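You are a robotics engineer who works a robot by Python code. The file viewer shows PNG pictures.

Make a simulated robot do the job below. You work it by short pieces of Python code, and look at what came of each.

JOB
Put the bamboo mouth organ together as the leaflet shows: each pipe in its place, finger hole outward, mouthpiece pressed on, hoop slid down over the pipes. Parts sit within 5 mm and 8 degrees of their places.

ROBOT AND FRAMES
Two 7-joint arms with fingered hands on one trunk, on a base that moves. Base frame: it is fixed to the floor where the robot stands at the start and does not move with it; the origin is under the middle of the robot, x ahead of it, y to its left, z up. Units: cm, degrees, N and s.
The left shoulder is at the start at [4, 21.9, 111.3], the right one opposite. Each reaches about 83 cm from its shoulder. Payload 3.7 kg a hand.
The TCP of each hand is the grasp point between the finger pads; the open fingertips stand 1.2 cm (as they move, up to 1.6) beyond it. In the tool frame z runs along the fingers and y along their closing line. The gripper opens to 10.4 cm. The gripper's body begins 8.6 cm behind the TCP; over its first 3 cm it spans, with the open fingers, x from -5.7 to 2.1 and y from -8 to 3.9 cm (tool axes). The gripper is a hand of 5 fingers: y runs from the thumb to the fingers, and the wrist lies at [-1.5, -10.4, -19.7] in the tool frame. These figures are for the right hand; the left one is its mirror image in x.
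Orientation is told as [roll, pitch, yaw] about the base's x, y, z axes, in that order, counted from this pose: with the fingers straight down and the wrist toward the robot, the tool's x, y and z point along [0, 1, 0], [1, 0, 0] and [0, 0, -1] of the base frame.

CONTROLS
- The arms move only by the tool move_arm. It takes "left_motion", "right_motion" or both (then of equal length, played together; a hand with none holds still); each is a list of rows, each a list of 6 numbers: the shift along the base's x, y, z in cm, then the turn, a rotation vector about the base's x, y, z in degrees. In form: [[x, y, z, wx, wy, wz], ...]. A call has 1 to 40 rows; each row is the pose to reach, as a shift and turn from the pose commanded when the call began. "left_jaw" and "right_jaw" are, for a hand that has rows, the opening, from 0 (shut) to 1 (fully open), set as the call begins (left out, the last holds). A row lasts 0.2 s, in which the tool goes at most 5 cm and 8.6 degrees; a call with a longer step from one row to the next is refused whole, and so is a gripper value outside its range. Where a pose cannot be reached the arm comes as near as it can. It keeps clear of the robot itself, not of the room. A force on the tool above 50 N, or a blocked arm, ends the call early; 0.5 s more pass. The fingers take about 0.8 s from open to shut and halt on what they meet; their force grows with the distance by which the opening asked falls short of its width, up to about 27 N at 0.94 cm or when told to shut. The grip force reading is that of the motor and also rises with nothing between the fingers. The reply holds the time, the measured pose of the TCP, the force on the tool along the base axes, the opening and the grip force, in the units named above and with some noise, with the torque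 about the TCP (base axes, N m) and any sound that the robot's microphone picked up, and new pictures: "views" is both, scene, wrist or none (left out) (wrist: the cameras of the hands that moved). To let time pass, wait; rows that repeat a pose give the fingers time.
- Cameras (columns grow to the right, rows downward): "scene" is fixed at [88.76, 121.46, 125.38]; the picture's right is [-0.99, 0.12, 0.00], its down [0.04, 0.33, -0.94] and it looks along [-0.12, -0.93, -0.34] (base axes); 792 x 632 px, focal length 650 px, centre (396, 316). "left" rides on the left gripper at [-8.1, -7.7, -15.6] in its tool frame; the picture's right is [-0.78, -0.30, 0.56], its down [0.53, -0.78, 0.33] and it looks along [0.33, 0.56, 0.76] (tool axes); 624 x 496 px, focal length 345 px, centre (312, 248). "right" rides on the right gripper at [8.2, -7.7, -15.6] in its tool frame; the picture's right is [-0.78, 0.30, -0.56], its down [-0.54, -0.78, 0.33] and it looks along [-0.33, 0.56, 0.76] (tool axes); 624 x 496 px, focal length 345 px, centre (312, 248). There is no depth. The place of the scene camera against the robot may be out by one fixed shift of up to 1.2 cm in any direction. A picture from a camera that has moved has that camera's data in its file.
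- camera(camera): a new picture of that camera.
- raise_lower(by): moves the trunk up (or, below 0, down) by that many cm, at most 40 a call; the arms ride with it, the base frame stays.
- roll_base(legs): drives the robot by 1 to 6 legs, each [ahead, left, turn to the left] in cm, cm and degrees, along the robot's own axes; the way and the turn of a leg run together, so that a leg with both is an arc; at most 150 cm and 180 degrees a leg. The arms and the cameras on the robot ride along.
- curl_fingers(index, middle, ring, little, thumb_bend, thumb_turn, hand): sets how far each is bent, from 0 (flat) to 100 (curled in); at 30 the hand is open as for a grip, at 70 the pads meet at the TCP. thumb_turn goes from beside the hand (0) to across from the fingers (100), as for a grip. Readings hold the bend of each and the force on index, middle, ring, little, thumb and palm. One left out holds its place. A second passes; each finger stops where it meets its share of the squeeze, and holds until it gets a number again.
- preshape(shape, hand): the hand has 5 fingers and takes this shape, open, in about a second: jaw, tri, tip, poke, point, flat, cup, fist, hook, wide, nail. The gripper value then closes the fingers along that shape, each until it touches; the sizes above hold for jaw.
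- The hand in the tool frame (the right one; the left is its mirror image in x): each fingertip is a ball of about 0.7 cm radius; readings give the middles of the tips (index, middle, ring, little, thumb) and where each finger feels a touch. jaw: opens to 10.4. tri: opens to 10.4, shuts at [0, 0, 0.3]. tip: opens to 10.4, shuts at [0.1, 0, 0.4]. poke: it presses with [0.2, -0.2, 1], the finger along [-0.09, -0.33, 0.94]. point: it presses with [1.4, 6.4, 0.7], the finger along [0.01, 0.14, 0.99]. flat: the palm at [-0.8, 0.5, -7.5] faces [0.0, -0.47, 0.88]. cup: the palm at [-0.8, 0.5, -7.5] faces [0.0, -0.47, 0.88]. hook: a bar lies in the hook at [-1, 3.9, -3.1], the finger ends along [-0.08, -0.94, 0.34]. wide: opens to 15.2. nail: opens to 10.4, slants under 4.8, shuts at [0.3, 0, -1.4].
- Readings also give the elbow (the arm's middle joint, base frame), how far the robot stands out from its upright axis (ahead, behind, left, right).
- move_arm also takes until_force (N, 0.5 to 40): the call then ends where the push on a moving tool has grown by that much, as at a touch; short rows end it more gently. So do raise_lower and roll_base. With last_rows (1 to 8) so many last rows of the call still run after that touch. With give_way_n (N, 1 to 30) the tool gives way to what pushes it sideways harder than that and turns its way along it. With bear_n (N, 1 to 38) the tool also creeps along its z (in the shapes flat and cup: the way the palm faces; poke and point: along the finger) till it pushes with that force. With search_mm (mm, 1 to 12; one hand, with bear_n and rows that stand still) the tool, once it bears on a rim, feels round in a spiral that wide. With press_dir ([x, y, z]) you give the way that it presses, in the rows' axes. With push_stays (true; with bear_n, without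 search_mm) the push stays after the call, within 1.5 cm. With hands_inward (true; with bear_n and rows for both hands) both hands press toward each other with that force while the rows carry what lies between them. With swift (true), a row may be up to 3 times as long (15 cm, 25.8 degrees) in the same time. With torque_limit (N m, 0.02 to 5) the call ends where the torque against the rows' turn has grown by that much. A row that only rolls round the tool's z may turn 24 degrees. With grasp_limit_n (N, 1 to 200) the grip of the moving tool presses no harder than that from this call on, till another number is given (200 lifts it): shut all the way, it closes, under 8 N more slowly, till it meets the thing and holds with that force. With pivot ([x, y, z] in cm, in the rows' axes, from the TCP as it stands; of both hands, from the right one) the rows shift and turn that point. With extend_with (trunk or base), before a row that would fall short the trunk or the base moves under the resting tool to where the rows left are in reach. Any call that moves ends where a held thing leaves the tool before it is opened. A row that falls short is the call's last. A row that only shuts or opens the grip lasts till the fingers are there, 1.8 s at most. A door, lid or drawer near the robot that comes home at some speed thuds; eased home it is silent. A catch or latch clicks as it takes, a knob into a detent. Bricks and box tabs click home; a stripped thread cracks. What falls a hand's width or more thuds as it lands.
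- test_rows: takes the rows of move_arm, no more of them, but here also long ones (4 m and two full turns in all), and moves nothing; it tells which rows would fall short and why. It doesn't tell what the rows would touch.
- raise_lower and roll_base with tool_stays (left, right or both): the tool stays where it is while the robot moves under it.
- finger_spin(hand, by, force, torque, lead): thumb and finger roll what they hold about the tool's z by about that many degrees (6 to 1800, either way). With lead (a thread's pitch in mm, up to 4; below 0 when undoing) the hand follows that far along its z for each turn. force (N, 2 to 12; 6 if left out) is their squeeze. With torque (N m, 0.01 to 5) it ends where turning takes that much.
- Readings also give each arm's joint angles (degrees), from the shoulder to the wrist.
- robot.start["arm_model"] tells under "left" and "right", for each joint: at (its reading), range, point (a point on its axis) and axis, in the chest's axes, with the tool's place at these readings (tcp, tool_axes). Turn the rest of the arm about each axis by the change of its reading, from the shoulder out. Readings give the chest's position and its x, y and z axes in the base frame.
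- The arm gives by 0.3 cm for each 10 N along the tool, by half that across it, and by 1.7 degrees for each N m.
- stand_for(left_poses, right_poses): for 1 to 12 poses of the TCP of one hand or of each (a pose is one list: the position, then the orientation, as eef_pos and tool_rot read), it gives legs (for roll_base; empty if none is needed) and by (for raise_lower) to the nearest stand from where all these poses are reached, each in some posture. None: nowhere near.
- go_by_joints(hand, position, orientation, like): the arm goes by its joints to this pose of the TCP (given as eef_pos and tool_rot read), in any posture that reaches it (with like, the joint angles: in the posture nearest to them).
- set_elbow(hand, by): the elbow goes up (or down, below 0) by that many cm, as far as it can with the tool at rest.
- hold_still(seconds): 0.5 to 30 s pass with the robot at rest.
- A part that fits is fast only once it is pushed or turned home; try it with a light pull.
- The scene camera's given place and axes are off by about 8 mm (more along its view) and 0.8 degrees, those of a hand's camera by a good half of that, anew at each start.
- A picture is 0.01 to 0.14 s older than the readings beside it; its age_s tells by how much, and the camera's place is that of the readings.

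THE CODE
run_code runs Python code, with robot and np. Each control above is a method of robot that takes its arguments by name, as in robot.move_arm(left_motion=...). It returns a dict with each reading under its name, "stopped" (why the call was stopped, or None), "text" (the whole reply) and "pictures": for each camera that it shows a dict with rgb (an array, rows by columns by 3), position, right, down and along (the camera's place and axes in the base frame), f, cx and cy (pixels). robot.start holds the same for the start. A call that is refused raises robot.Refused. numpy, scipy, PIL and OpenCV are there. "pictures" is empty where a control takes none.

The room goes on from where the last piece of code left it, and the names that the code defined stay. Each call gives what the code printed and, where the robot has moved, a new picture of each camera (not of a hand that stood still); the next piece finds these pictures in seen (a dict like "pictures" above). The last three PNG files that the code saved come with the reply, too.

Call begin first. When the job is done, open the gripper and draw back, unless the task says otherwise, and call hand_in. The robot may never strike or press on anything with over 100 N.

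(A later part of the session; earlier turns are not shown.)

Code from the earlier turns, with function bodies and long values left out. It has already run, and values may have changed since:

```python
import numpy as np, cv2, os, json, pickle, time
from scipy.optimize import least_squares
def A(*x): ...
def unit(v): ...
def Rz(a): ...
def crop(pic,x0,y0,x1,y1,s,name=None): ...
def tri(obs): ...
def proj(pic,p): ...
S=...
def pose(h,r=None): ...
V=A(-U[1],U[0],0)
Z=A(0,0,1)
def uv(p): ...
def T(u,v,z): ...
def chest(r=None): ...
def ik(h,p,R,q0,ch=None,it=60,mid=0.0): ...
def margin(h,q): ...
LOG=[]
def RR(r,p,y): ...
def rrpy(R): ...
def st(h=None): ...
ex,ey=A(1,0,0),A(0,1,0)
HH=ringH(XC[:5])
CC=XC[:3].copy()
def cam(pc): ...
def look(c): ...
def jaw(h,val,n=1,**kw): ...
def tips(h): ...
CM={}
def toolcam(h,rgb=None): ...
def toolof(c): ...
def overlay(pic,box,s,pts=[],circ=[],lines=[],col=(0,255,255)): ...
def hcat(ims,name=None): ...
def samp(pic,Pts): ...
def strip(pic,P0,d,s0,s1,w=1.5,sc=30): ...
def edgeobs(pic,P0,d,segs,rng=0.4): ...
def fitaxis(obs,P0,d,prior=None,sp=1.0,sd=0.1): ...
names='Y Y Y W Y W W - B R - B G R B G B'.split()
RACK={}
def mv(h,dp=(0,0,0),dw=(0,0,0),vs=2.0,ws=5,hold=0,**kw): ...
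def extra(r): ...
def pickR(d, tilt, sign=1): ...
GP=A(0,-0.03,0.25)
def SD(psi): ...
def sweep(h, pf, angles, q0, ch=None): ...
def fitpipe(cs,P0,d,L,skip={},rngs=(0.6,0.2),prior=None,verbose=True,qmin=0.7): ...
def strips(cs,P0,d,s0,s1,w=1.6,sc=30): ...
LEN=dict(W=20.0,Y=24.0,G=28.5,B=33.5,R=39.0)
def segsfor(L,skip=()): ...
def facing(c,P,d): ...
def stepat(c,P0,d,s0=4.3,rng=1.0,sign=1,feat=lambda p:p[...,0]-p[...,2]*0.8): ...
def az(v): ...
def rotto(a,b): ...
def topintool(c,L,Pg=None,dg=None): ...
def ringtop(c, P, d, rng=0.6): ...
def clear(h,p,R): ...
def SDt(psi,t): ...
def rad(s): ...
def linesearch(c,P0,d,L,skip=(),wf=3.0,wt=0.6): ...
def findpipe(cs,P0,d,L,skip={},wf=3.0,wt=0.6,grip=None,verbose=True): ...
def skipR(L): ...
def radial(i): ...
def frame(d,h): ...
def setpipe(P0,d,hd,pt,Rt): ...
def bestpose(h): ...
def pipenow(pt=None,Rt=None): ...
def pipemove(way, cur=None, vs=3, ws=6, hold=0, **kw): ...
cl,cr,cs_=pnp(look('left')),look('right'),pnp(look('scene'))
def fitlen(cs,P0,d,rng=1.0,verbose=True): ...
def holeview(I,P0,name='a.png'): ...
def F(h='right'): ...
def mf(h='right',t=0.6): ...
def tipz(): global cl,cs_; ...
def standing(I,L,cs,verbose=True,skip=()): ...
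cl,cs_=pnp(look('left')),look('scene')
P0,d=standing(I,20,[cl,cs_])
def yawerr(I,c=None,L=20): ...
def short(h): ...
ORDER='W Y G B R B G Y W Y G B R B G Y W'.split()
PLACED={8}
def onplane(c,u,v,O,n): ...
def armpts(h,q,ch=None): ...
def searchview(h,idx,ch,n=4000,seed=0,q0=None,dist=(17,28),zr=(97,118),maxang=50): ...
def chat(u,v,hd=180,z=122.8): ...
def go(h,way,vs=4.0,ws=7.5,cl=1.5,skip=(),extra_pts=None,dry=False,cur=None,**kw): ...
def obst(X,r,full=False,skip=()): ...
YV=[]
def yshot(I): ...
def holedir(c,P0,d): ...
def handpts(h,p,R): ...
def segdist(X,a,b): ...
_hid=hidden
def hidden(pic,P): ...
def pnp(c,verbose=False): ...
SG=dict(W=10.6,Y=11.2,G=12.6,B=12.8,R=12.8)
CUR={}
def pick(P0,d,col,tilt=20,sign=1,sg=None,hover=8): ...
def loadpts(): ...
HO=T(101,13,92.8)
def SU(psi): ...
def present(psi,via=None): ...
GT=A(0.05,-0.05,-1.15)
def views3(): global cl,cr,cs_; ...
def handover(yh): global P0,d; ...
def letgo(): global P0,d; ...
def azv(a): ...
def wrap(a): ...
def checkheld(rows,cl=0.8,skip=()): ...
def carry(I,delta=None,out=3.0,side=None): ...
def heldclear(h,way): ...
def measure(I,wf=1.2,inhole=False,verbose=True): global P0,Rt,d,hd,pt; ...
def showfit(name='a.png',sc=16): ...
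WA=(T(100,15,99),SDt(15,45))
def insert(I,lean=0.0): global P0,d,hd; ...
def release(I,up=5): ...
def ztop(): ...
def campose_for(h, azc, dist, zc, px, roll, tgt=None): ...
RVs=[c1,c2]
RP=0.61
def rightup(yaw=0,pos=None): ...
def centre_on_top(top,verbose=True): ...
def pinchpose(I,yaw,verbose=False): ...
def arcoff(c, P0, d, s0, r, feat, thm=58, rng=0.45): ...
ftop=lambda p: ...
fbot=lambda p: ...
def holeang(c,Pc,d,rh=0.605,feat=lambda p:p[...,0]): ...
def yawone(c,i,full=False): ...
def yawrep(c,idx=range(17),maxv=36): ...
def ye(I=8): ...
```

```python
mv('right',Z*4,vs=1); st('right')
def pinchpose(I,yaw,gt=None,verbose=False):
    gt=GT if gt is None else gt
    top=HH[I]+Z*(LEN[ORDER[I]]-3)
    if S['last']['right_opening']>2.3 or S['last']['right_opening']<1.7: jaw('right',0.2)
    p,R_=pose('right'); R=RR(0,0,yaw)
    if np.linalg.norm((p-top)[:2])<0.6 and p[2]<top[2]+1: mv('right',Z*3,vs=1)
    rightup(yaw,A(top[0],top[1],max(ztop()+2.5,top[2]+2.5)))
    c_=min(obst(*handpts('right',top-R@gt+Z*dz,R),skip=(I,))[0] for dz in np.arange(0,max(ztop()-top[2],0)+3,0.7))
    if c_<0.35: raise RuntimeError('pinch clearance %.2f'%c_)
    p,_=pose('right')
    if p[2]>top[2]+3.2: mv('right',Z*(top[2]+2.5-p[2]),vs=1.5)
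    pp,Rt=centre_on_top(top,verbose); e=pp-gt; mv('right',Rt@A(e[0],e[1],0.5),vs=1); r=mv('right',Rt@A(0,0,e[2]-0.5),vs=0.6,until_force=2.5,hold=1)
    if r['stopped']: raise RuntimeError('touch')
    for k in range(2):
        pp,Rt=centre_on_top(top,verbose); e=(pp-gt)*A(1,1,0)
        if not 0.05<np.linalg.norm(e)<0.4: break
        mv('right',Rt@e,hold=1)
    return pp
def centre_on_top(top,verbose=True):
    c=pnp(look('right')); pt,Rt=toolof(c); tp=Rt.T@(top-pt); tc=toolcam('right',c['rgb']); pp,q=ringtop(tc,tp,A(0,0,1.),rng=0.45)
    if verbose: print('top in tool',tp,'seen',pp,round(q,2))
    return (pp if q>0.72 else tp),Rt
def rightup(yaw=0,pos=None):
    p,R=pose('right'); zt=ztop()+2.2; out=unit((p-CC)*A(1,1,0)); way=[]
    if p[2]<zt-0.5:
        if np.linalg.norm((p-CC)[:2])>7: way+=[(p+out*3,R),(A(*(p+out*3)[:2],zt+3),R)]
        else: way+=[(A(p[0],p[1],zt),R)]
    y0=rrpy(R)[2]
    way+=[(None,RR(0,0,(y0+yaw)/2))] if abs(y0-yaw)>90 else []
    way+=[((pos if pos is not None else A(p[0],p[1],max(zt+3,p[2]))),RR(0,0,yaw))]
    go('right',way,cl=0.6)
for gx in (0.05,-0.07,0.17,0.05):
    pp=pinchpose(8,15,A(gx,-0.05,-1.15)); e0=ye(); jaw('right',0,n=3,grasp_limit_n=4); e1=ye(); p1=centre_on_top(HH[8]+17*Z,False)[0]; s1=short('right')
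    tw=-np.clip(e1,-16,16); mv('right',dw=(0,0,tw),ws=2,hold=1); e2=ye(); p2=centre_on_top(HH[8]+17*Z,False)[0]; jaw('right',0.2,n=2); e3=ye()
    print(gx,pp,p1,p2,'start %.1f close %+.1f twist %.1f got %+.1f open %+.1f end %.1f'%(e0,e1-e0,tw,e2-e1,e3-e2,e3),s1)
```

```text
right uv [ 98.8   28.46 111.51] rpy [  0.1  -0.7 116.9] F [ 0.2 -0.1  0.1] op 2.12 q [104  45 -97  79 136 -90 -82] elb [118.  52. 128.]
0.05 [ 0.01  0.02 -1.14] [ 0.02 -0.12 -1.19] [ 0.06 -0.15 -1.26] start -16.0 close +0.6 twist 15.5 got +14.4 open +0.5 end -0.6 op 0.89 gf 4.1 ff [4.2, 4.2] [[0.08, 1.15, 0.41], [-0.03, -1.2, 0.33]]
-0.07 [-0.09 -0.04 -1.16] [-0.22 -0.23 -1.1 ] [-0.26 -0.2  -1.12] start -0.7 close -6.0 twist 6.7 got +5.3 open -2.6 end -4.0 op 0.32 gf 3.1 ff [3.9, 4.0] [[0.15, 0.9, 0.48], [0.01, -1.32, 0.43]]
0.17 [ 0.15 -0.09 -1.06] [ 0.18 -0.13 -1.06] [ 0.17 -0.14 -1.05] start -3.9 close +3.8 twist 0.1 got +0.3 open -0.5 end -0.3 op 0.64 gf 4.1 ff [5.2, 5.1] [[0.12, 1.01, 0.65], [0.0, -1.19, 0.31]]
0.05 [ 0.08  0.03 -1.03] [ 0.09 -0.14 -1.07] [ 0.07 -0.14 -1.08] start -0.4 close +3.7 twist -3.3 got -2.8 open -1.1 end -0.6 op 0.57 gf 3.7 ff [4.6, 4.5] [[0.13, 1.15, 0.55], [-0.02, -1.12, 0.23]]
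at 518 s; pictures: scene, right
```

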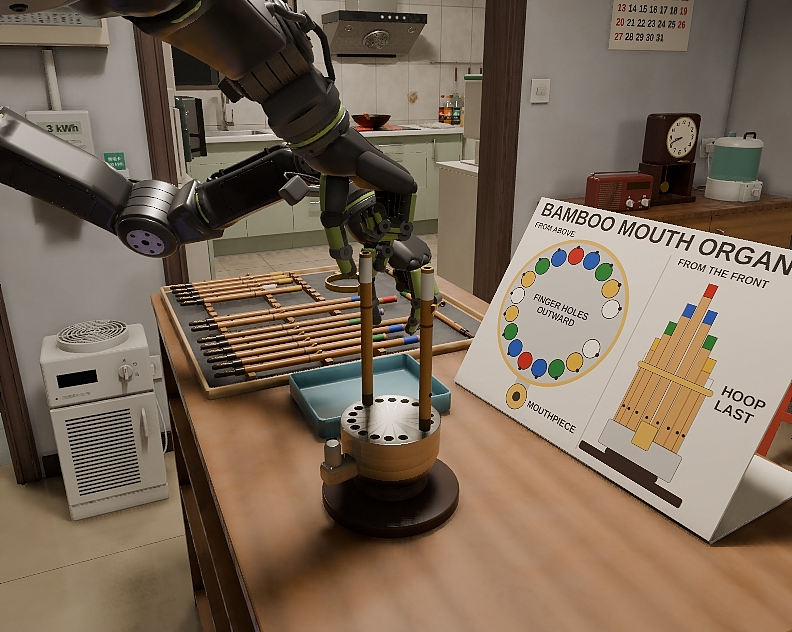

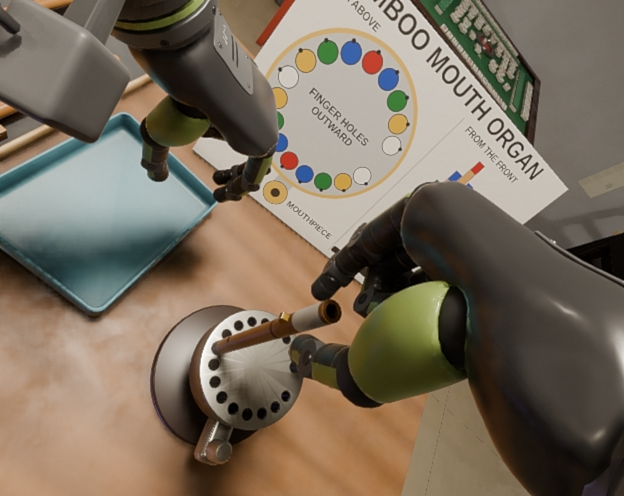

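```python
GT=A(0.10,-0.12,-1.15)
mv('right',Z*4,vs=1); go('left',[(T(95,12,100),RR(0,0,-70)),(T(101,0,102),SDt(0,70))])
def twist(I,ang,yaw):
    pinchpose(I,yaw); jaw('right',0,n=3,grasp_limit_n=4)
    if abs(ang)>0.7: mv('right',dw=(0,0,ang),ws=2,hold=1)
    s1=short('right'); jaw('right',0.2,n=2); mv('right',Z*(ztop()+2.5-pose('right')[0][2]),vs=1); print('twist',I,ang,s1)
twist(16,1.0,0)
def bestview(h,azc,q0,n=500,seed=0,ch=None):
    rg=np.random.default_rng(seed); out=[]; ch=ch or chest(); t,Mc=CM[h]
    for k in range(n):
        dist=rg.uniform(15,21); zc=CC[2]+(dist-4)*np.tan(np.radians(rg.uniform(46,58))); px=(rg.uniform(70,554),rg.uniform(60,436))
        p,R=campose_for(h,azc,dist,zc,px,RR(0,20,rg.uniform(-180,180))); M=R@Mc
        c=dict(position=p+R@t,right=M[:,0],down=M[:,1],along=M[:,2],f=345.3,cx=312,cy=248,rgb=cl['rgb'],cam=h)
        if any(_hid(c,CC+azv(azc+a)*r_+Z*s) for a in (-45,0,45) for r_,s in ((5.5,0),(4.7,4),(4.7,8))): continue
        cl_,k_=obst(*handpts(h,p,R),full=True)
        if cl_<3: continue
        q,e,an=ik(h,p,R,q0,ch,mid=0.4,it=40)
        if e>0.2 or an>1 or margin(h,q)<5 or obst(*armpts(h,q,ch),full=True)[0]<4: continue
        out.append((min(margin(h,q),25)+2*min(cl_,5)-dist-np.linalg.norm(A(px)-[312,248])/30-abs(q[6]-q0[6])/15,p,R,q,cl_,px))
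    out.sort(key=lambda x:-x[0]); return out
VIEW={}
for h,azs,q0 in (('right',(-22,-55,-100,-140,-175),[100,50,-100,80,95,-75,40]),('left',(145,100,60,25),[65,10,-60,70,70,-75,0])):
    for a in azs:
        o=bestview(h,a,q0)
        if o: VIEW[a]=(h,o[0][1],o[0][2]); x=o[0]; print(h,a,len(o),uv(x[1]).round(),rrpy(x[2]).round(),x[3].round(),round(x[4],1),np.round(x[5]))
        else: print(h,a,'none')
```

```text
twist 16 1.0 op 0.64 gf 3.7 ff [4.6, 4.4] [[0.14, 0.96, 0.51], [0.06, -1.41, 0.39]]
right -22 3 [ 90.  42. 100.] [-11.  37. -74.] [ 91.  40. -95.  53.  92. -95.  81.] 4.8 [231. 409.]
right -55 14 [94. 42. 93.] [ 43.  49. -12.] [ 61.  53. -64.  55. 108. -79.  37.] 3.5 [188. 370.]
right -100 58 [103.  44.  91.] [ 41.  35. -12.] [ 51.  77. -71.  88. 115. -53.  32.] 6.1 [112. 220.]
right -140 32 [99. 46. 93.] [ 4. -3. 25.] [ 63.  81. -79. 101.  92. -36.  -8.] 5.8 [180. 126.]
right -175 8 [114.  37.  95.] [18. 22. 18.] [ 67.  87. -82. 126.  88. -58.  29.] 5.4 [405.  94.]
left 145 21 [98. 21. 92.] [-10. -11. -13.] [ 51.   7. -75.  99.  11. -76.  72.] 4.3 [471. 168.]
left 100 31 [91. 23. 96.] [-22. -13. -44.] [ 59.   8. -62.  72.  68. -47.   9.] 5.6 [486. 261.]
left 60 10 [100.  21.  99.] [-54.  60. -16.] [ 67.   7. -67.  62.  98. -79.  74.] 4.9 [398. 199.]
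left 25 none
at 531 s; pictures: scene, right, left
```

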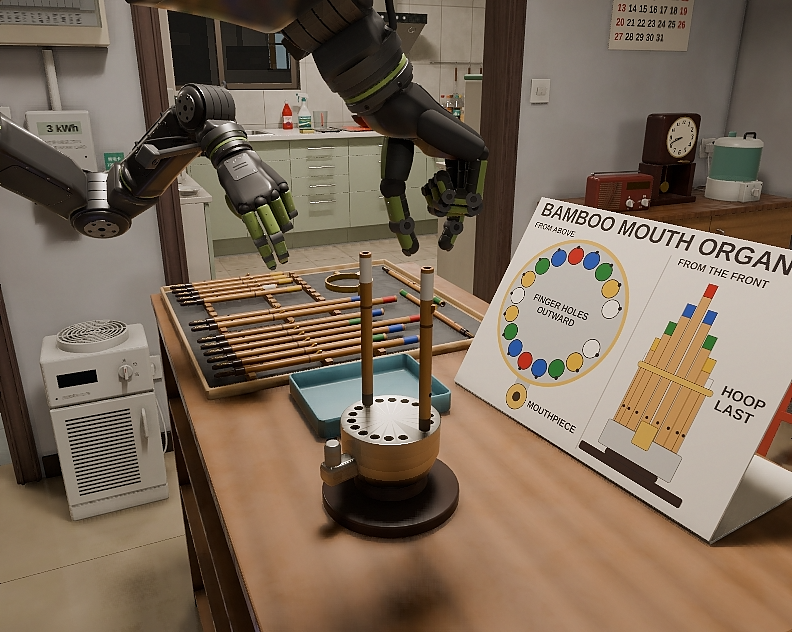

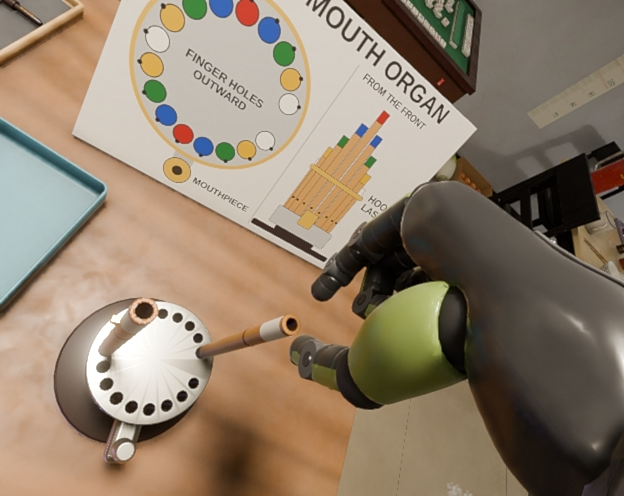

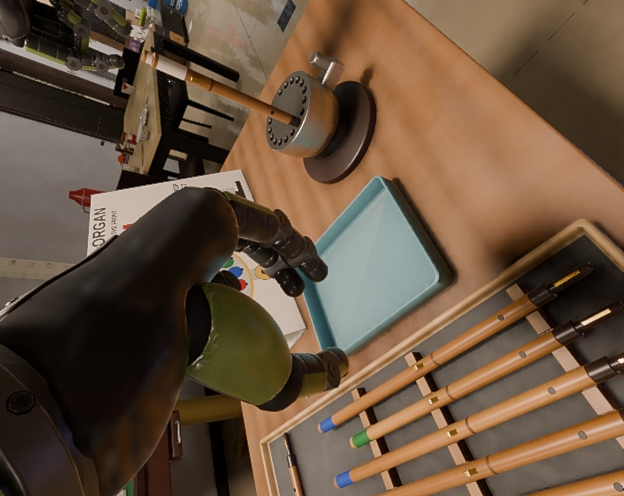

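```python
VIEW[38]=('left',T(88,21,99),RR(-27,36,0))
LHOME=(T(100,0,102),SDt(0,70))
def toview(a):
    h,p,R=VIEW[a]; p0,Ra=pose(h); out=unit((p-CC)*A(1,1,0))
    if h=='right':
        st_=T(97,52,0); way=[]
        if np.linalg.norm((p0-CC)[:2])<7.5 or uv(p0)[1]<40:
            zt=max(ztop()+3,p0[2]); way+=[(A(p0[0],p0[1],zt),Ra),(st_+Z*zt,RR(0,15,np.clip(rrpy(Ra)[2],-40,40)))]
        else: way+=[(p0+V*4,Ra)]
        way+=[(p+V*5+Z*3,R),(p,R)]
    else:
        way=[(p0-V*2,Ra)] if uv(p0)[1]>12 else []
        way+=[(p-V*5+Z*1.5,R),(p,R)]
    go(h,way); return h
def lefthome():
    p0,Ra=pose('left'); go('left',([(p0-V*5+Z*1.5,Ra)] if uv(p0)[1]>12 else [])+[LHOME])
def righthome(yaw=20,z=None):
    p0,Ra=pose('right'); zt=z or ztop()+5
    if p0[2]<ztop()+1.5 and np.linalg.norm((p0-CC)[:2])>7: go('right',[(p0+V*5+Z*2,Ra),(T(97,53,max(p0[2]+5,105)),RR(0,10,np.clip(rrpy(Ra)[2],-30,30))),(T(98,50,zt),RR(0,0,yaw))])
    else: go('right',[(A(p0[0],p0[1],max(zt,p0[2])),Ra),(T(98,50,max(zt,p0[2])),RR(0,0,yaw))],cl=0.6)
YAW={8:-0.6}; INSP={}
def inspect(a):
    h=toview(a); c=pnp(look(h)); INSP[a]=c; o=yawrep(c); YAW.update(o); return o
inspect(-55); st('right'); righthome(); st('right')
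hcat(strips([INSP[-55]],HH[16]-3*Z,Z,2,9,1.5,40),'a.png')
```

```text
yaw right pipe 16: -1.9 (view 1 q 0.64 s 6.99) [-0.04 -0.01 -0.02]
right uv [93.93 42.04 92.43] rpy [ 43.2  48.8 -12.2] F [ 0.1 -1.4 -0.4] op 2.14 q [  86   54 -114   56  141  -66   27] elb [121.  55. 121.]
right uv [ 98.01  49.83 113.83] rpy [-0.1 -0.3 20.1] F [ 0.  -0.2 -0.6] op 2.14 q [ 122   81 -107   98   98  -67   -2] elb [135.  61. 126.]
at 538 s; pictures: scene, right, a.png
```

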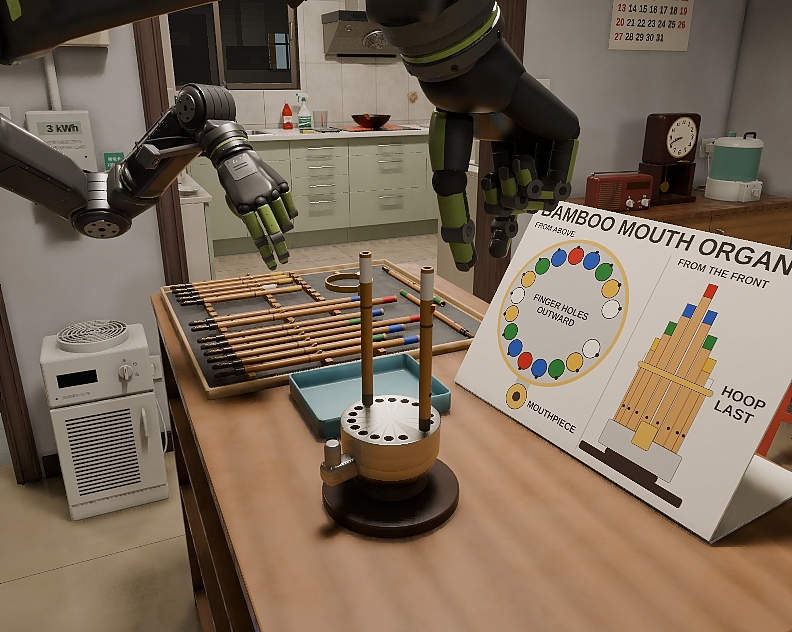

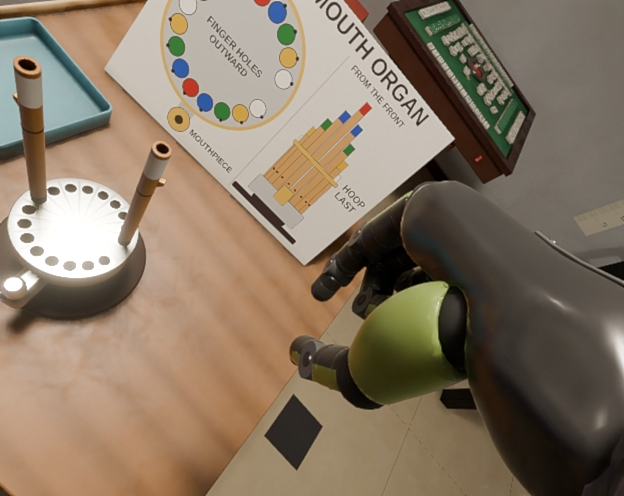

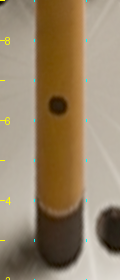

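```python
def centre_on_top(top,verbose=True,rng=0.45,tp=None):
    c=pnp(look('right')); pt,Rt=toolof(c); tp=Rt.T@(top-pt) if tp is None else tp; tc=toolcam('right',c['rgb']); pp,q=ringtop(tc,tp,A(0,0,1.),rng=rng)
    ok=q>0.72 and np.abs(pp-tp).max()<rng-0.03
    if verbose: print('top in tool',tp,'seen',pp,round(q,2),ok)
    return (pp if ok else tp),Rt
def handover(yh):
    global P0,d
    L=CUR['L']; sg=CUR['sg']
    jaw('right',0.26)
    p,R=pose('right'); zt=max(HO[2]+L+4.5,ztop()+4)
    go('right',[(A(p[0],p[1],max(p[2],zt)),R),(A(HO[0],HO[1],zt),RR(0,0,yh))])
    sk=dict(scene=[(sg-3,sg+3)],right=[(0,sg+4)],left=[(sg-1.5,99)])
    cs=views3(); pl,Rl=toolof(cl); gp=pl+Rl@GP; dd=Rl[:,0]*CUR['sign']
    P0,d=findpipe(cs,gp-sg*dd,dd,L,sk,wf=1.0,wt=1.5,grip=(sg,gp,0.1)); P0=fitlen([cl,cs_],P0,d,verbose=False)
    if np.linalg.norm(rotto(d,Z))>4.5: raise RuntimeError('tilted')
    top=P0+L*d; pp,Rt=centre_on_top(top,rng=0.7); top=bestpose('right')[0]+Rt@pp
    mv('right',Rt@(pp-GT-A(0,0,2.5)),vs=2); r=mv('right',Rt@A(0,0,2.5),vs=0.8,until_force=3,hold=1)
    if r['stopped']: raise RuntimeError('touch at top')
    pp,Rt=centre_on_top(top,rng=0.3,tp=GT); e=(pp-GT)*A(1,1,0)
    if np.linalg.norm(e)>0.06: mv('right',Rt@e,hold=1)
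    jaw('right',0,n=3,grasp_limit_n=6); print('right',short('right'))
    f=S['last']['right_finger forces']; t=S['last']['right_fingertips']; pp,Rt=centre_on_top(top,rng=0.35,tp=GT)
    if min(f[0],f[4])<4 or t[0][1]-t[4][1]<2.0 or abs(pp[0]-0.1)>0.25: raise RuntimeError('right grip')
def letgo():
    global P0,d
    L=CUR['L']; sg=CUR['sg']
    jaw('left',0.15,n=2); jaw('left',0.36); f=S['last']['right_finger forces']
    if min(f[0],f[4])<3: raise RuntimeError('weak right grip')
    hs=[]
    for k in range(2):
        p,R=pose('left'); mv('left',-R[:,2]*2.6,vs=1.5,hold=1)
        cs=views3(); pt,Rt=toolof(cr); gp=pt+Rt@A(0.08,-0.12,0.35); sk=skipR(L)
        if k==0: sk['scene']=sk['scene']+[(sg-3,sg+3)]
        P0,d=findpipe(cs,P0,unit(gp-P0),L,sk,wf=2.0,grip=(L-1.5,gp,0.12),verbose=k==1); P0=fitlen([cl,cs_],P0,d,verbose=False)
        ob=[o for o in edgeobs(cl,P0,d,[(3.3,4.1,0.575)]+[(s,s+1.0,RP) for s in (4.7,5.6,7.5,8.5,9.5,10.5,11.5,12.5)],0.2) if o['q']>0.6 and abs(o['w']-1.2)<0.15]
        off=0
        if len(ob)>=3: off=least_squares(lambda z:[z[0]+z[1]*(o['s']-7)-o['c'] for o in ob]+[z[1]*1.0],[np.median([o['c'] for o in ob]),0],loss='cauchy',f_scale=0.02).x[0]*ob[0]['n']
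        hd,q,s=holeang(cl,P0+off,d); print(' hole az %.1f q %.2f s %.2f n %d'%(az(hd),q,s,len(ob))); hs.append(hd)
    setpipe(P0,d,unit(hs[0]+hs[1]),pt,Rt); print('top in tool',Rt.T@(P0+L*d-pt))
def towatch(I,W=WA):
    heldclear('left',[W]); go('left',W); measure(I); L=CUR['L']; hcat(strips([cl,cs_,cr],P0,d,-2,L+1,2.0,400/(L+3)),'a.png')
pick(*RACK[4],'Y'); present(-60); handover(50); letgo(); I=9; carry(I); towatch(I)
```

```text
pick off [-0.12 -0.09  3.35] edges 6 0.24
left op 0.68 gf 9.6 ff [0.3, 0.0, 0.0] [[-0.81, 0.7, 0.31], [0.82, 0.69, 0.08], [-0.09, -0.17, 0.05]]
Traceback (most recent call last):
  File "code72", line 43, in <module>
    pick(*RACK[4],'Y'); present(-60); handover(50); letgo(); I=9; carry(I); towatch(I)
    ~~~~^^^^^^^^^^^^^^
  File "code59", line 54, in pick
    if min(f[0],f[1])<2 or f[4]<6: raise RuntimeError('grip')
                                   ^^^^^^^^^^^^^^^^^^^^^^^^^^
RuntimeError: grip
at 547 s; pictures: scene, left
```

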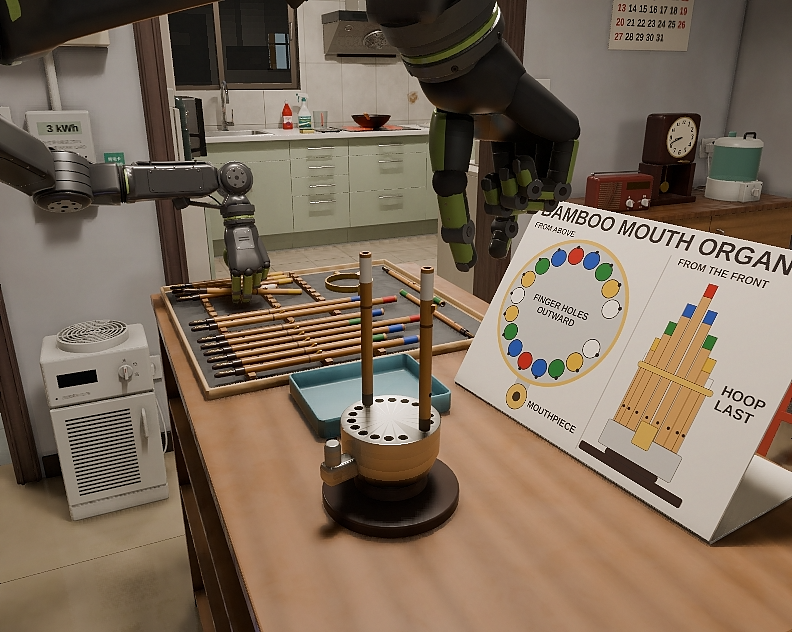

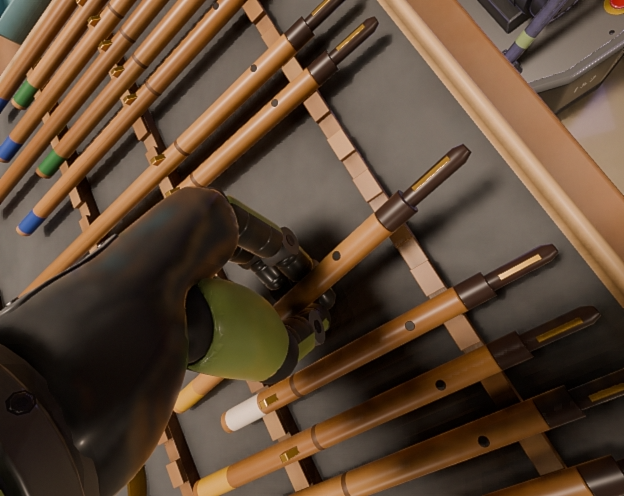

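```python
st('left'); tips('left'); c=look('left'); s_=look('scene'); pt,Rt=toolof(c); print('tool',uv(pt))
P4,d4=RACK[4]; print('rack pipe in tool',Rt.T@(P4+11.2*d4-pt))
for i in (1,2,3,8,9,11):
    ob=[o for o in edgeobs(c,*RACK[i],[(s,s+1.0,RP) for s in np.arange(4.6,16,1.0)],0.6) if o['q']>1.5]
    if ob: print(i,np.round([o['c'] for o in ob],2),np.round(np.median([o['w'] for o in ob]),2),uv(ob[0]['n']))
hov=[p for p in LOG if p['cam']=='left'][-2]; ch_=cam(hov); print('hover',uv(toolof(ch_)[0]),uv(pose('left',hov['st'])[0]))
for i in (2,3,4,8,9):
    ob=[o for o in edgeobs(ch_,*RACK[i],[(s,s+1.0,RP) for s in np.arange(4.6,16,1.0)],0.6) if o['q']>1.5]
    if ob: print('hover',i,np.round([o['c'] for o in ob],2),np.round(np.median([o['w'] for o in ob]),2),uv(ob[0]['n']))
q=proj(s_,pt); hcat([crop(s_,q[0]-75,q[1]-35,q[0]+75,q[1]+35,6),crop(c,230,130,500,400,1.55)],'a.png')
```

```text
left uv [ 99.48 -36.18  84.37] rpy [ -0.   20.2 -89.4] F [-0.6  0.2  0.3] op 0.68 q [ 41  51 -35  65  76 -88 -90] elb [127. -37. 108.]
left tri op 0.68 gf 9.6 bend [70.0, 71.0, 100.0, 100.0, 74.0, 100.0] ff [0.3, 0.0, 0.0, 0.0, 0.0, 0.1] 
   tips [[-0.81, 0.7, 0.31], [0.82, 0.69, 0.08], [2.42, -0.7, -6.4], [3.57, -0.65, -7.0], [-0.09, -0.17, 0.05]]
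tool [ 99.55 -36.13  84.36]
rack pipe in tool [0.25 0.17 0.11]
1 [-0.01  0.05  0.05 -0.01] 1.33 [ 0.01 -0.94  0.35]
2 [0.2  0.2  0.21 0.21 0.2  0.2  0.18 0.18 0.18 0.18 0.21 0.19] 1.26 [ 0.01 -0.98  0.21]
3 [0.16 0.19 0.21 0.21 0.2  0.2 ] 1.26 [ 0.01 -1.    0.05]
8 [-0.1  -0.09 -0.09 -0.09 -0.09 -0.09 -0.09 -0.09 -0.09] 1.2 [ 0.01 -0.79 -0.61]
9 [-0.05 -0.08 -0.08 -0.07 -0.07 -0.07 -0.07 -0.07 -0.08 -0.08 -0.09  0.04] 1.23 [ 0.01 -0.73 -0.68]
11 [-0.07 -0.06 -0.06 -0.06 -0.06 -0.06 -0.06 -0.07 -0.08] 1.3 [ 0.01 -0.62 -0.78]
hover [ 99.35 -34.9   87.54] [ 99.23 -34.98  87.57]
hover 2 [0.24 0.25 0.25 0.25 0.24 0.23 0.22 0.21 0.21 0.21 0.24 0.23] 1.24 [ 0.01 -0.97  0.23]
hover 3 [0.15 0.13 0.14 0.14 0.15 0.14 0.13 0.12 0.11 0.11 0.12 0.11] 1.23 [ 0.01 -1.    0.1 ]
hover 4 [0.18 0.2  0.23 0.25 0.25 0.25] 1.33 [ 0.01 -1.   -0.04]
hover 8 [0.11 0.   0.   0.   0.   0.   0.   0.01] 1.21 [ 0.01 -0.86 -0.51]
hover 9 [ 0.08  0.   -0.01 -0.01 -0.01  0.    0.    0.   -0.01 -0.01] 1.32 [ 0.01 -0.81 -0.59]
at 547 s; pictures: a.png
```

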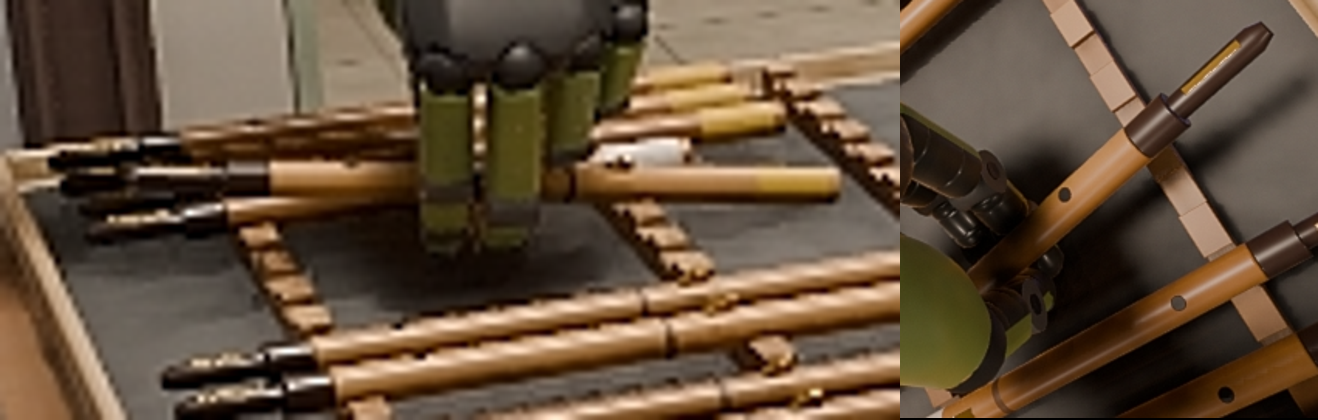

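```python
tipg=tri([(c,466,148),(s_,q[0]-75+55/6,q[1]-35+181/6)]); topg=tri([(c,178,408),(s_,q[0]-75+838/6,q[1]-35+185/6)])
print(uv(tipg[0]),tipg[1],uv(topg[0]),topg[1],np.linalg.norm(tipg[0]-topg[0]))
dq=unit(topg[0]-tipg[0]); Pq=tipg[0]
for s in (5.2,11.2,17): print(s,uv(Pq+dq*s),uv(P4+d4*s))
```

```text
[111.03 -34.01  87.52] [0.88, 0.88] [ 86.16 -36.83  83.16] [0.04, 0.04] 25.400387051380147
5.2 [105.94 -34.59  86.63] [105.3  -35.94  84.2 ]
11.2 [100.06 -35.25  85.6 ] [ 99.3  -36.02  84.2 ]
17 [ 94.39 -35.9   84.6 ] [ 93.5  -36.09  84.2 ]
at 547 s; pictures: none, as the robot has not moved
```

```python
ims=[]
for o in (0.06,0.095,0.13,0.165):
    r=jaw('left',o,n=3); print(short('left'),extra(r)[:-1]); ims.append(crop(look('left'),230,130,540,400,1.0))
Rp=pose('left')[1]; mv('left',-Rp[:,2]*3.2,vs=0.8); hcat(ims,'a.png')
```

```text
op 0.63 gf 0.0 ff [0.0, 0.1, 0.0] [[-0.87, 0.94, 0.33], [0.9, 0.96, 0.35], [-0.06, -1.09, 0.31]] []
op 0.96 gf 0.0 ff [0.0, 0.0, 0.1] [[-0.92, 1.22, 0.39], [0.87, 1.24, 0.47], [0.04, -1.31, 0.24]] []
op 1.31 gf 0.0 ff [0.1, 0.0, 0.2] [[-0.97, 1.44, 0.36], [0.89, 1.38, 0.47], [-0.04, -1.41, 0.32]] []
op 1.80 gf 0.0 ff [0.0, 0.1, 1.8] [[-0.87, 1.62, 0.36], [0.93, 1.59, 0.36], [0.03, -1.64, 0.26]] []
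at 553 s; pictures: scene, left, a.png
```

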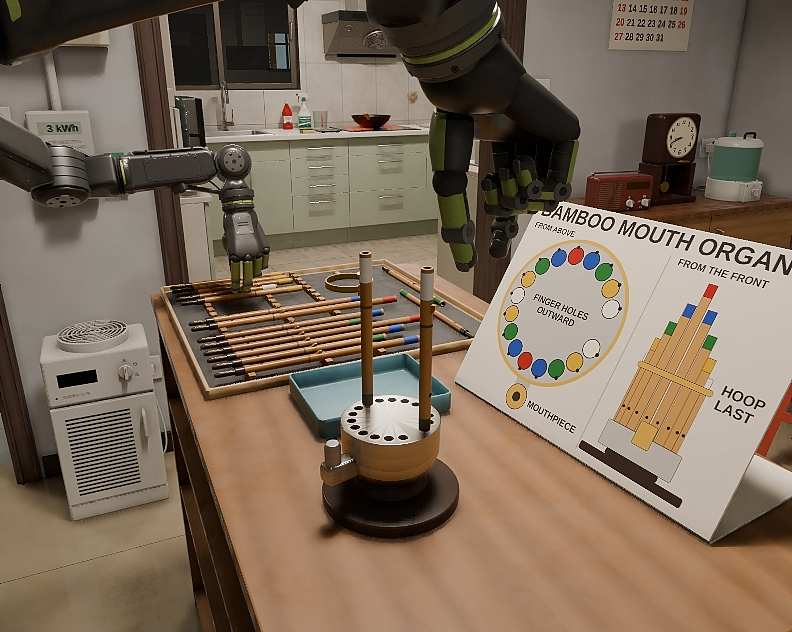

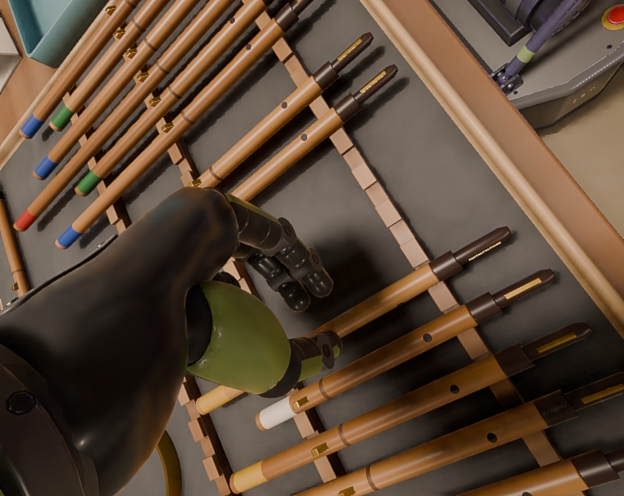

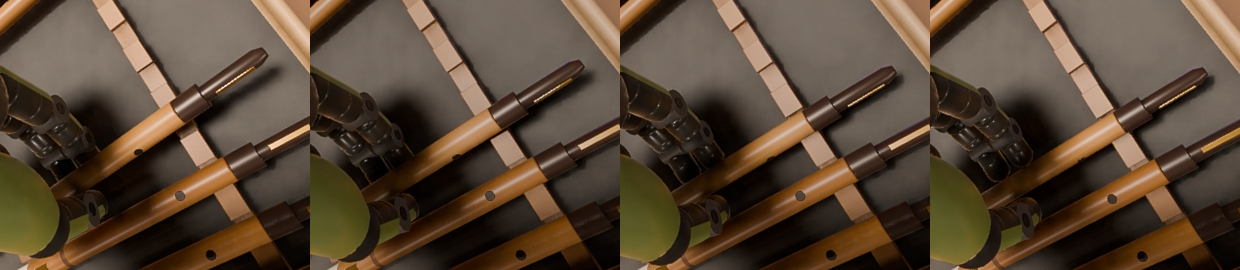

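```python
ONRACK={i:names[i] for i in RACK if i not in (5,6)}
def rackfit(c,slots=None):
    rows=[]
    for i,col in (slots or ONRACK).items():
        ob=[o for o in edgeobs(c,*RACK[i],[(s,s+1.0,RP) for s in np.arange(4.6,min(LEN[col]-4,22),1.0) if not 14.5<s<16.8],0.55) if o['q']>1.5 and abs(o['w']-1.23)<0.15 and np.linalg.norm(o['P']-c['position'])<40]
        if len(ob)>=3: rows.append((i,np.median([o['c'] for o in ob]),ob[0]['n']@V,ob[0]['n'][2]))
    R_=A(rows); so=least_squares(lambda z:np.r_[(R_[:,2]*z[0]+R_[:,3]*z[1]-R_[:,1])/0.05,z[0]/0.2,(z[1]-0.15)/0.2],[0,0],loss='soft_l1')
    return so.x,R_,so.fun[:-2]*0.05
for pc in [p for p in LOG if p['cam']=='left']:
    pt_,Rt_=pose('left',pc['st']); u_=uv(pt_)
    if u_[1]<-25 and 86.5<u_[2]<95:
        sl={i:names[i] for i in RACK if RACK[i][0]@V<u_[1]+0.5 or i>6}
        x_,R_,res=rackfit(cam(pc),sl); print(u_,'dv,dz',x_,len(R_),res)
```

```text
[104.63 -42.07  93.98] dv,dz [-0.01  0.04] 3 [ 0.02  0.04 -0.12]
[ 99.88 -30.25  93.86] dv,dz [-0.1   0.14] 9 [ 0.    0.05 -0.03 -0.05  0.03 -0.04  0.04  0.01 -0.01]
[100.3  -28.99  87.18] dv,dz [0.02 0.05] 12 [ 0.01  0.02 -0.04 -0.07  0.01  0.03  0.05  0.04  0.04 -0.   -0.07 -0.48]
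[100.18 -29.69  88.94] dv,dz [-0.02  0.05] 12 [ 0.    0.06 -0.11 -0.41  0.02  0.03  0.04  0.04  0.03  0.   -0.08 -0.52]
[ 99.89 -32.09  87.17] dv,dz [0.01 0.14] 11 [-0.03  0.    0.05 -0.13  0.03  0.02  0.03  0.02 -0.01 -0.01 -0.07]
[ 99.23 -34.98  87.57] dv,dz [-0.13  0.12] 10 [ 0.1  -0.07  0.   -0.12  0.05  0.04  0.02 -0.01 -0.02 -0.02]
at 553 s; pictures: none, as the robot has not moved
```

```python
GP=A(0,0.0,0.33)
def pick(slot,tilt=20,sign=1,sg=None,hover=8):
    col=ONRACK[slot]; P0,d=RACK[slot]; sg=sg or SG[col]; Rp=pickR(d,tilt,sign)
    jaw('left',0.3,grasp_limit_n=10); jaw('left',0.16)
    Pg=P0+sg*d; ph=Pg-Rp@GP-Rp[:,2]*3
    go('left',([(ph+Z*hover,Rp)] if np.linalg.norm(pose('left')[0]-ph)>3 else [])+[(ph,Rp)],vs=3.5,cl=-1.5)
    dzs=[]
    for k,rest in enumerate((0.75,0.0)):
        c=look('left'); pt,Rt=toolof(c); (dv,dz),R_,res=rackfit(c); Pk=P0+V*dv+Z*dz
        ob=[o for o in edgeobs(c,Pk,d,[(s,s+1.0,RP) for s in np.arange(4.6,LEN[col]-2,1.0)],0.4) if o['q']>1.2 and abs(o['s']-sg)<9 and abs(o['w']-1.23)<0.2]
        if len(ob)<2: raise RuntimeError('pick: no edges')
        cc_=np.median([o['c'] for o in ob]); Pk=Pk+V*cc_/(V@ob[0]['n'])
        if not _hid(c,Pk+4.4*d): Pk=fitlen([c],Pk,d,verbose=False)
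        e=Rt.T@(Pk+sg*d-pt)-GP; print('pick off',e,'dz %.2f own %.2f n %d/%d'%(dz,cc_,len(ob),len(R_)))
        if abs(e[1])>0.5: raise RuntimeError('pick check')
        if k==0: mv('left',Rt@A(e[0],e[1],0.6),vs=1); r=mv('left',Rt@A(0,0,e[2]-0.6-rest),vs=0.45,until_force=4,hold=1)
        else: r=mv('left',Rt@A(0,e[1],(2*e[2]+0.75)/3),vs=0.3,until_force=4,hold=1)
        if r['stopped']: raise RuntimeError('touch in pick')
    jaw('left',0,n=2,grasp_limit_n=9); print('left',short('left'))
    f=S['last']['left_finger forces']; t=S['last']['left_fingertips']
    if min(f[0],f[1])<2 or f[4]<6 or (t[0][1]+t[1][1])/2-t[4][1]<2.1: raise RuntimeError('grip')
    mv('left',A(0,0,1.5)-Rt[:,2]*A(1,1,0),vs=0.5); f=S['last']['left_finger forces']
    if min(f[0],f[1])<2 or f[4]<6: raise RuntimeError('grip after lift')
    mv('left',Z*4,vs=1.5); del ONRACK[slot]
    CUR.clear(); CUR.update(col=col,L=LEN[col],sg=sg,sign=sign)
pick(4); print(short('left'))
```

```text
pick off [-0.04 -0.4   2.91] dz 0.23 own 0.09 n 6/10
pick off [-0.06  0.02  0.76] dz 0.06 own 0.05 n 5/10
left op 0.76 gf 8.6 ff [5.4, 4.5, 7.9] [[-0.8, 1.08, 0.36], [0.89, 1.14, 0.38], [-0.08, -1.08, 0.25]]
op 0.73 gf 8.6 ff [4.7, 3.8, 8.5] [[-0.8, 1.08, 0.36], [0.92, 1.07, 0.38], [0.04, -1.22, 0.33]]
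at 562 s; pictures: scene, left
```

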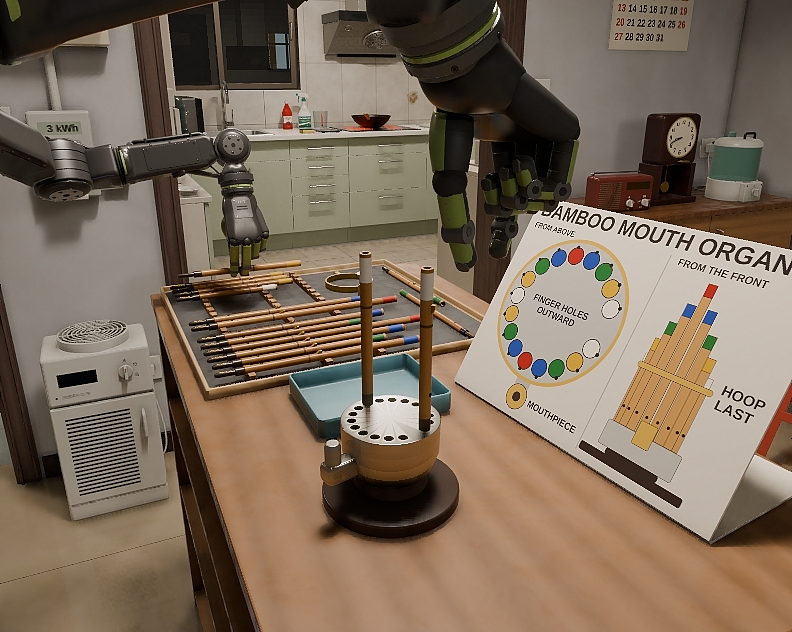

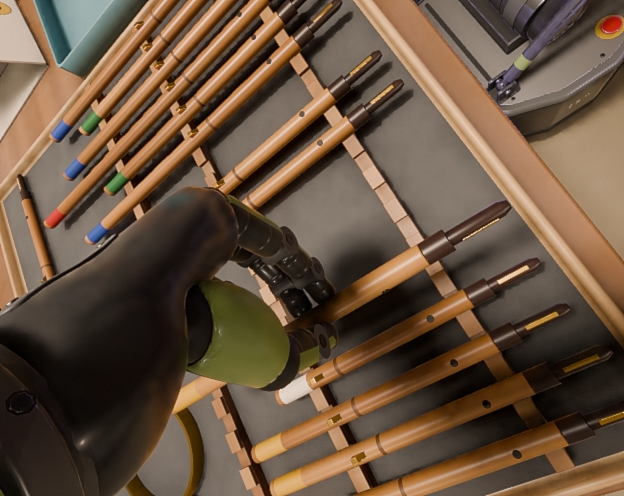

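```python
def letgo(pre=0):
    global P0,d
    L=CUR['L']; sg=CUR['sg']
    jaw('left',0.15,n=2); jaw('left',0.36); f=S['last']['right_finger forces']
    if min(f[0],f[4])<3: raise RuntimeError('weak right grip')
    hs=[]
    for k in range(2):
        p,R=pose('left'); mv('left',-R[:,2]*((2.6,2.6) if not pre else (4.2,1.0))[k],vs=1.5,hold=1)
        if pre and k==0:
            cs=views3(); pt,Rt=toolof(cr); gp=pt+Rt@A(0.08,-0.12,0.35); sk=skipR(L); sk['scene']=sk['scene']+[(sg-3,sg+3)]
            P0,d=findpipe(cs,P0,unit(gp-P0),L,sk,wf=2.0,grip=(L-1.5,gp,0.12),verbose=False); setpipe(P0,d,ex,pt,Rt)
            pipemove([(gp-Z*(L-1.5),Z,Rz(pre)@ex)],cur=(pt,Rt),hold=1); P0=pipenow()[0]
        cs=views3(); pt,Rt=toolof(cr); gp=pt+Rt@A(0.08,-0.12,0.35); sk=skipR(L)
        if k==0: sk['scene']=sk['scene']+[(sg-3,sg+3)]
        P0,d=findpipe(cs,P0,unit(gp-P0),L,sk,wf=2.0,grip=(L-1.5,gp,0.12),verbose=k==1); P0=fitlen([cl,cs_],P0,d,verbose=False)
        ob=[o for o in edgeobs(cl,P0,d,[(3.3,4.1,0.575)]+[(s,s+1.0,RP) for s in (4.7,5.6,7.5,8.5,9.5,10.5,11.5,12.5)],0.2) if o['q']>0.6 and abs(o['w']-1.2)<0.15]
        off=0
        if len(ob)>=3: off=least_squares(lambda z:[z[0]+z[1]*(o['s']-7)-o['c'] for o in ob]+[z[1]*1.0],[np.median([o['c'] for o in ob]),0],loss='cauchy',f_scale=0.02).x[0]*ob[0]['n']
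        hd,q,s=holeang(cl,P0+off,d); print(' hole az %.1f view %.0f q %.2f s %.2f n %d'%(az(hd),wrap(az(hd)-az(facing(cl,P0,d))),q,s,len(ob))); hs.append(hd)
    if q<0.35 or abs(s-7)>0.3 or hs[0]@hs[1]<0.99: raise RuntimeError('hole not seen well')
    setpipe(P0,d,unit(hs[0]+hs[1]),pt,Rt); print('top in tool',Rt.T@(P0+L*d-pt))
present(-45); handover(0); letgo(72); I=9; carry(I); towatch(I)
```

```text
left uv [100.95  12.59 103.82] rpy [  89.9   -0.1 -134.6] F [1.1 1.1 0.1] op 0.65 q [  16   18  -24  109   96  -55 -148] elb [132. -22.  94.]
fit left 6/6 right 6/6 scene 12/12 tip [100.63  13.03  92.64] tilt [ 0.1 -0.6]
top in tool [0.13 0.35 4.83] seen [0.12 0.36 4.83] 0.94 True
top in tool [ 0.1  -0.12 -1.15] seen [ 0.08 -0.15 -1.15] 0.79 True
right op 0.69 gf 6.1 ff [5.4, 5.5] [[0.11, 1.03, 0.45], [-0.05, -1.17, 0.29]]
top in tool [ 0.1  -0.12 -1.15] seen [-0.18  0.   -1.15] 0.81 True
Traceback (most recent call last):
  File "code78", line 23, in <module>
    present(-45); handover(0); letgo(72); I=9; carry(I); towatch(I)
                  ~~~~~~~~^^^
  File "code72", line 24, in handover
    if min(f[0],f[4])<4 or t[0][1]-t[4][1]<2.0 or abs(pp[0]-0.1)>0.25: raise RuntimeError('right grip')
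                                                                       ^^^^^^^^^^^^^^^^^^^^^^^^^^^^^^^^
RuntimeError: right grip
at 576 s; pictures: scene, right, left
```

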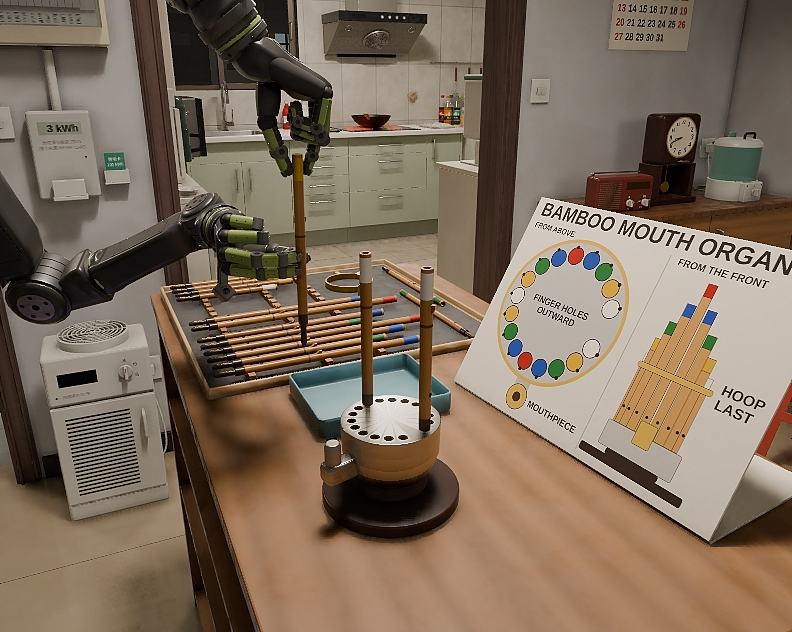

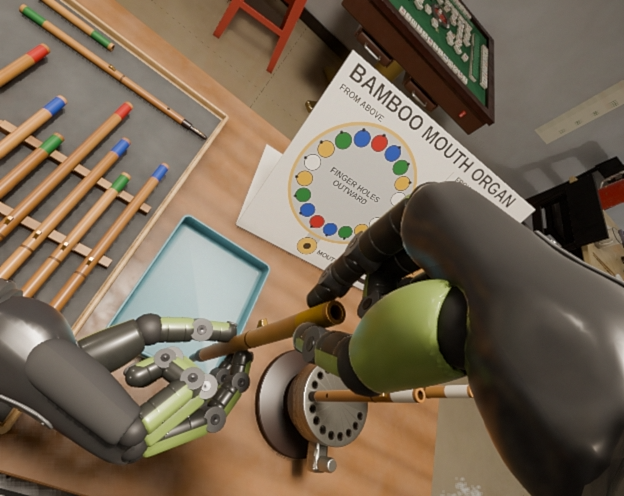

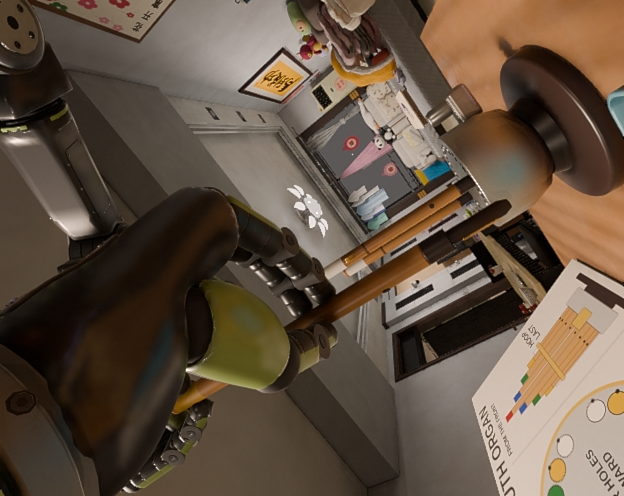

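```python
rl=[p for p in LOG if p['cam']=='right'][-2:]
ims=[overlay(toolcam('right',p['rgb']),(290,280,360,350),4,pts=[GT]) for p in rl]
top=P0+24*d
jaw('right',0.26,n=2); pp,Rt=centre_on_top(top,rng=0.45,tp=GT); G2=GT+A(0.1,0,0)
mv('right',Rt@((pp-G2)*A(1,1,0)),hold=1); pp,Rt=centre_on_top(top,rng=0.45,tp=GT); ims.append(overlay(toolcam('right',LOG[-1]['rgb']),(290,280,360,350),4,pts=[GT]))
jaw('right',0,n=3,grasp_limit_n=6); print(short('right')); pp,Rt=centre_on_top(top,rng=0.45,tp=GT); ims.append(overlay(toolcam('right',LOG[-1]['rgb']),(290,280,360,350),4,pts=[GT]))
hcat(ims,'a.png')
```

```text
top in tool [ 0.1  -0.12 -1.15] seen [-0.18 -0.18 -1.15] 0.84 True
top in tool [ 0.1  -0.12 -1.15] seen [ 0.07 -0.07 -1.15] 0.8 True
op 0.52 gf 5.9 ff [6.4, 6.2] [[0.29, 0.99, 0.48], [0.0, -1.25, 0.35]]
top in tool [ 0.1  -0.12 -1.15] seen [ 0.12 -0.05 -1.15] 0.81 True
at 580 s; pictures: scene, right, a.png
```

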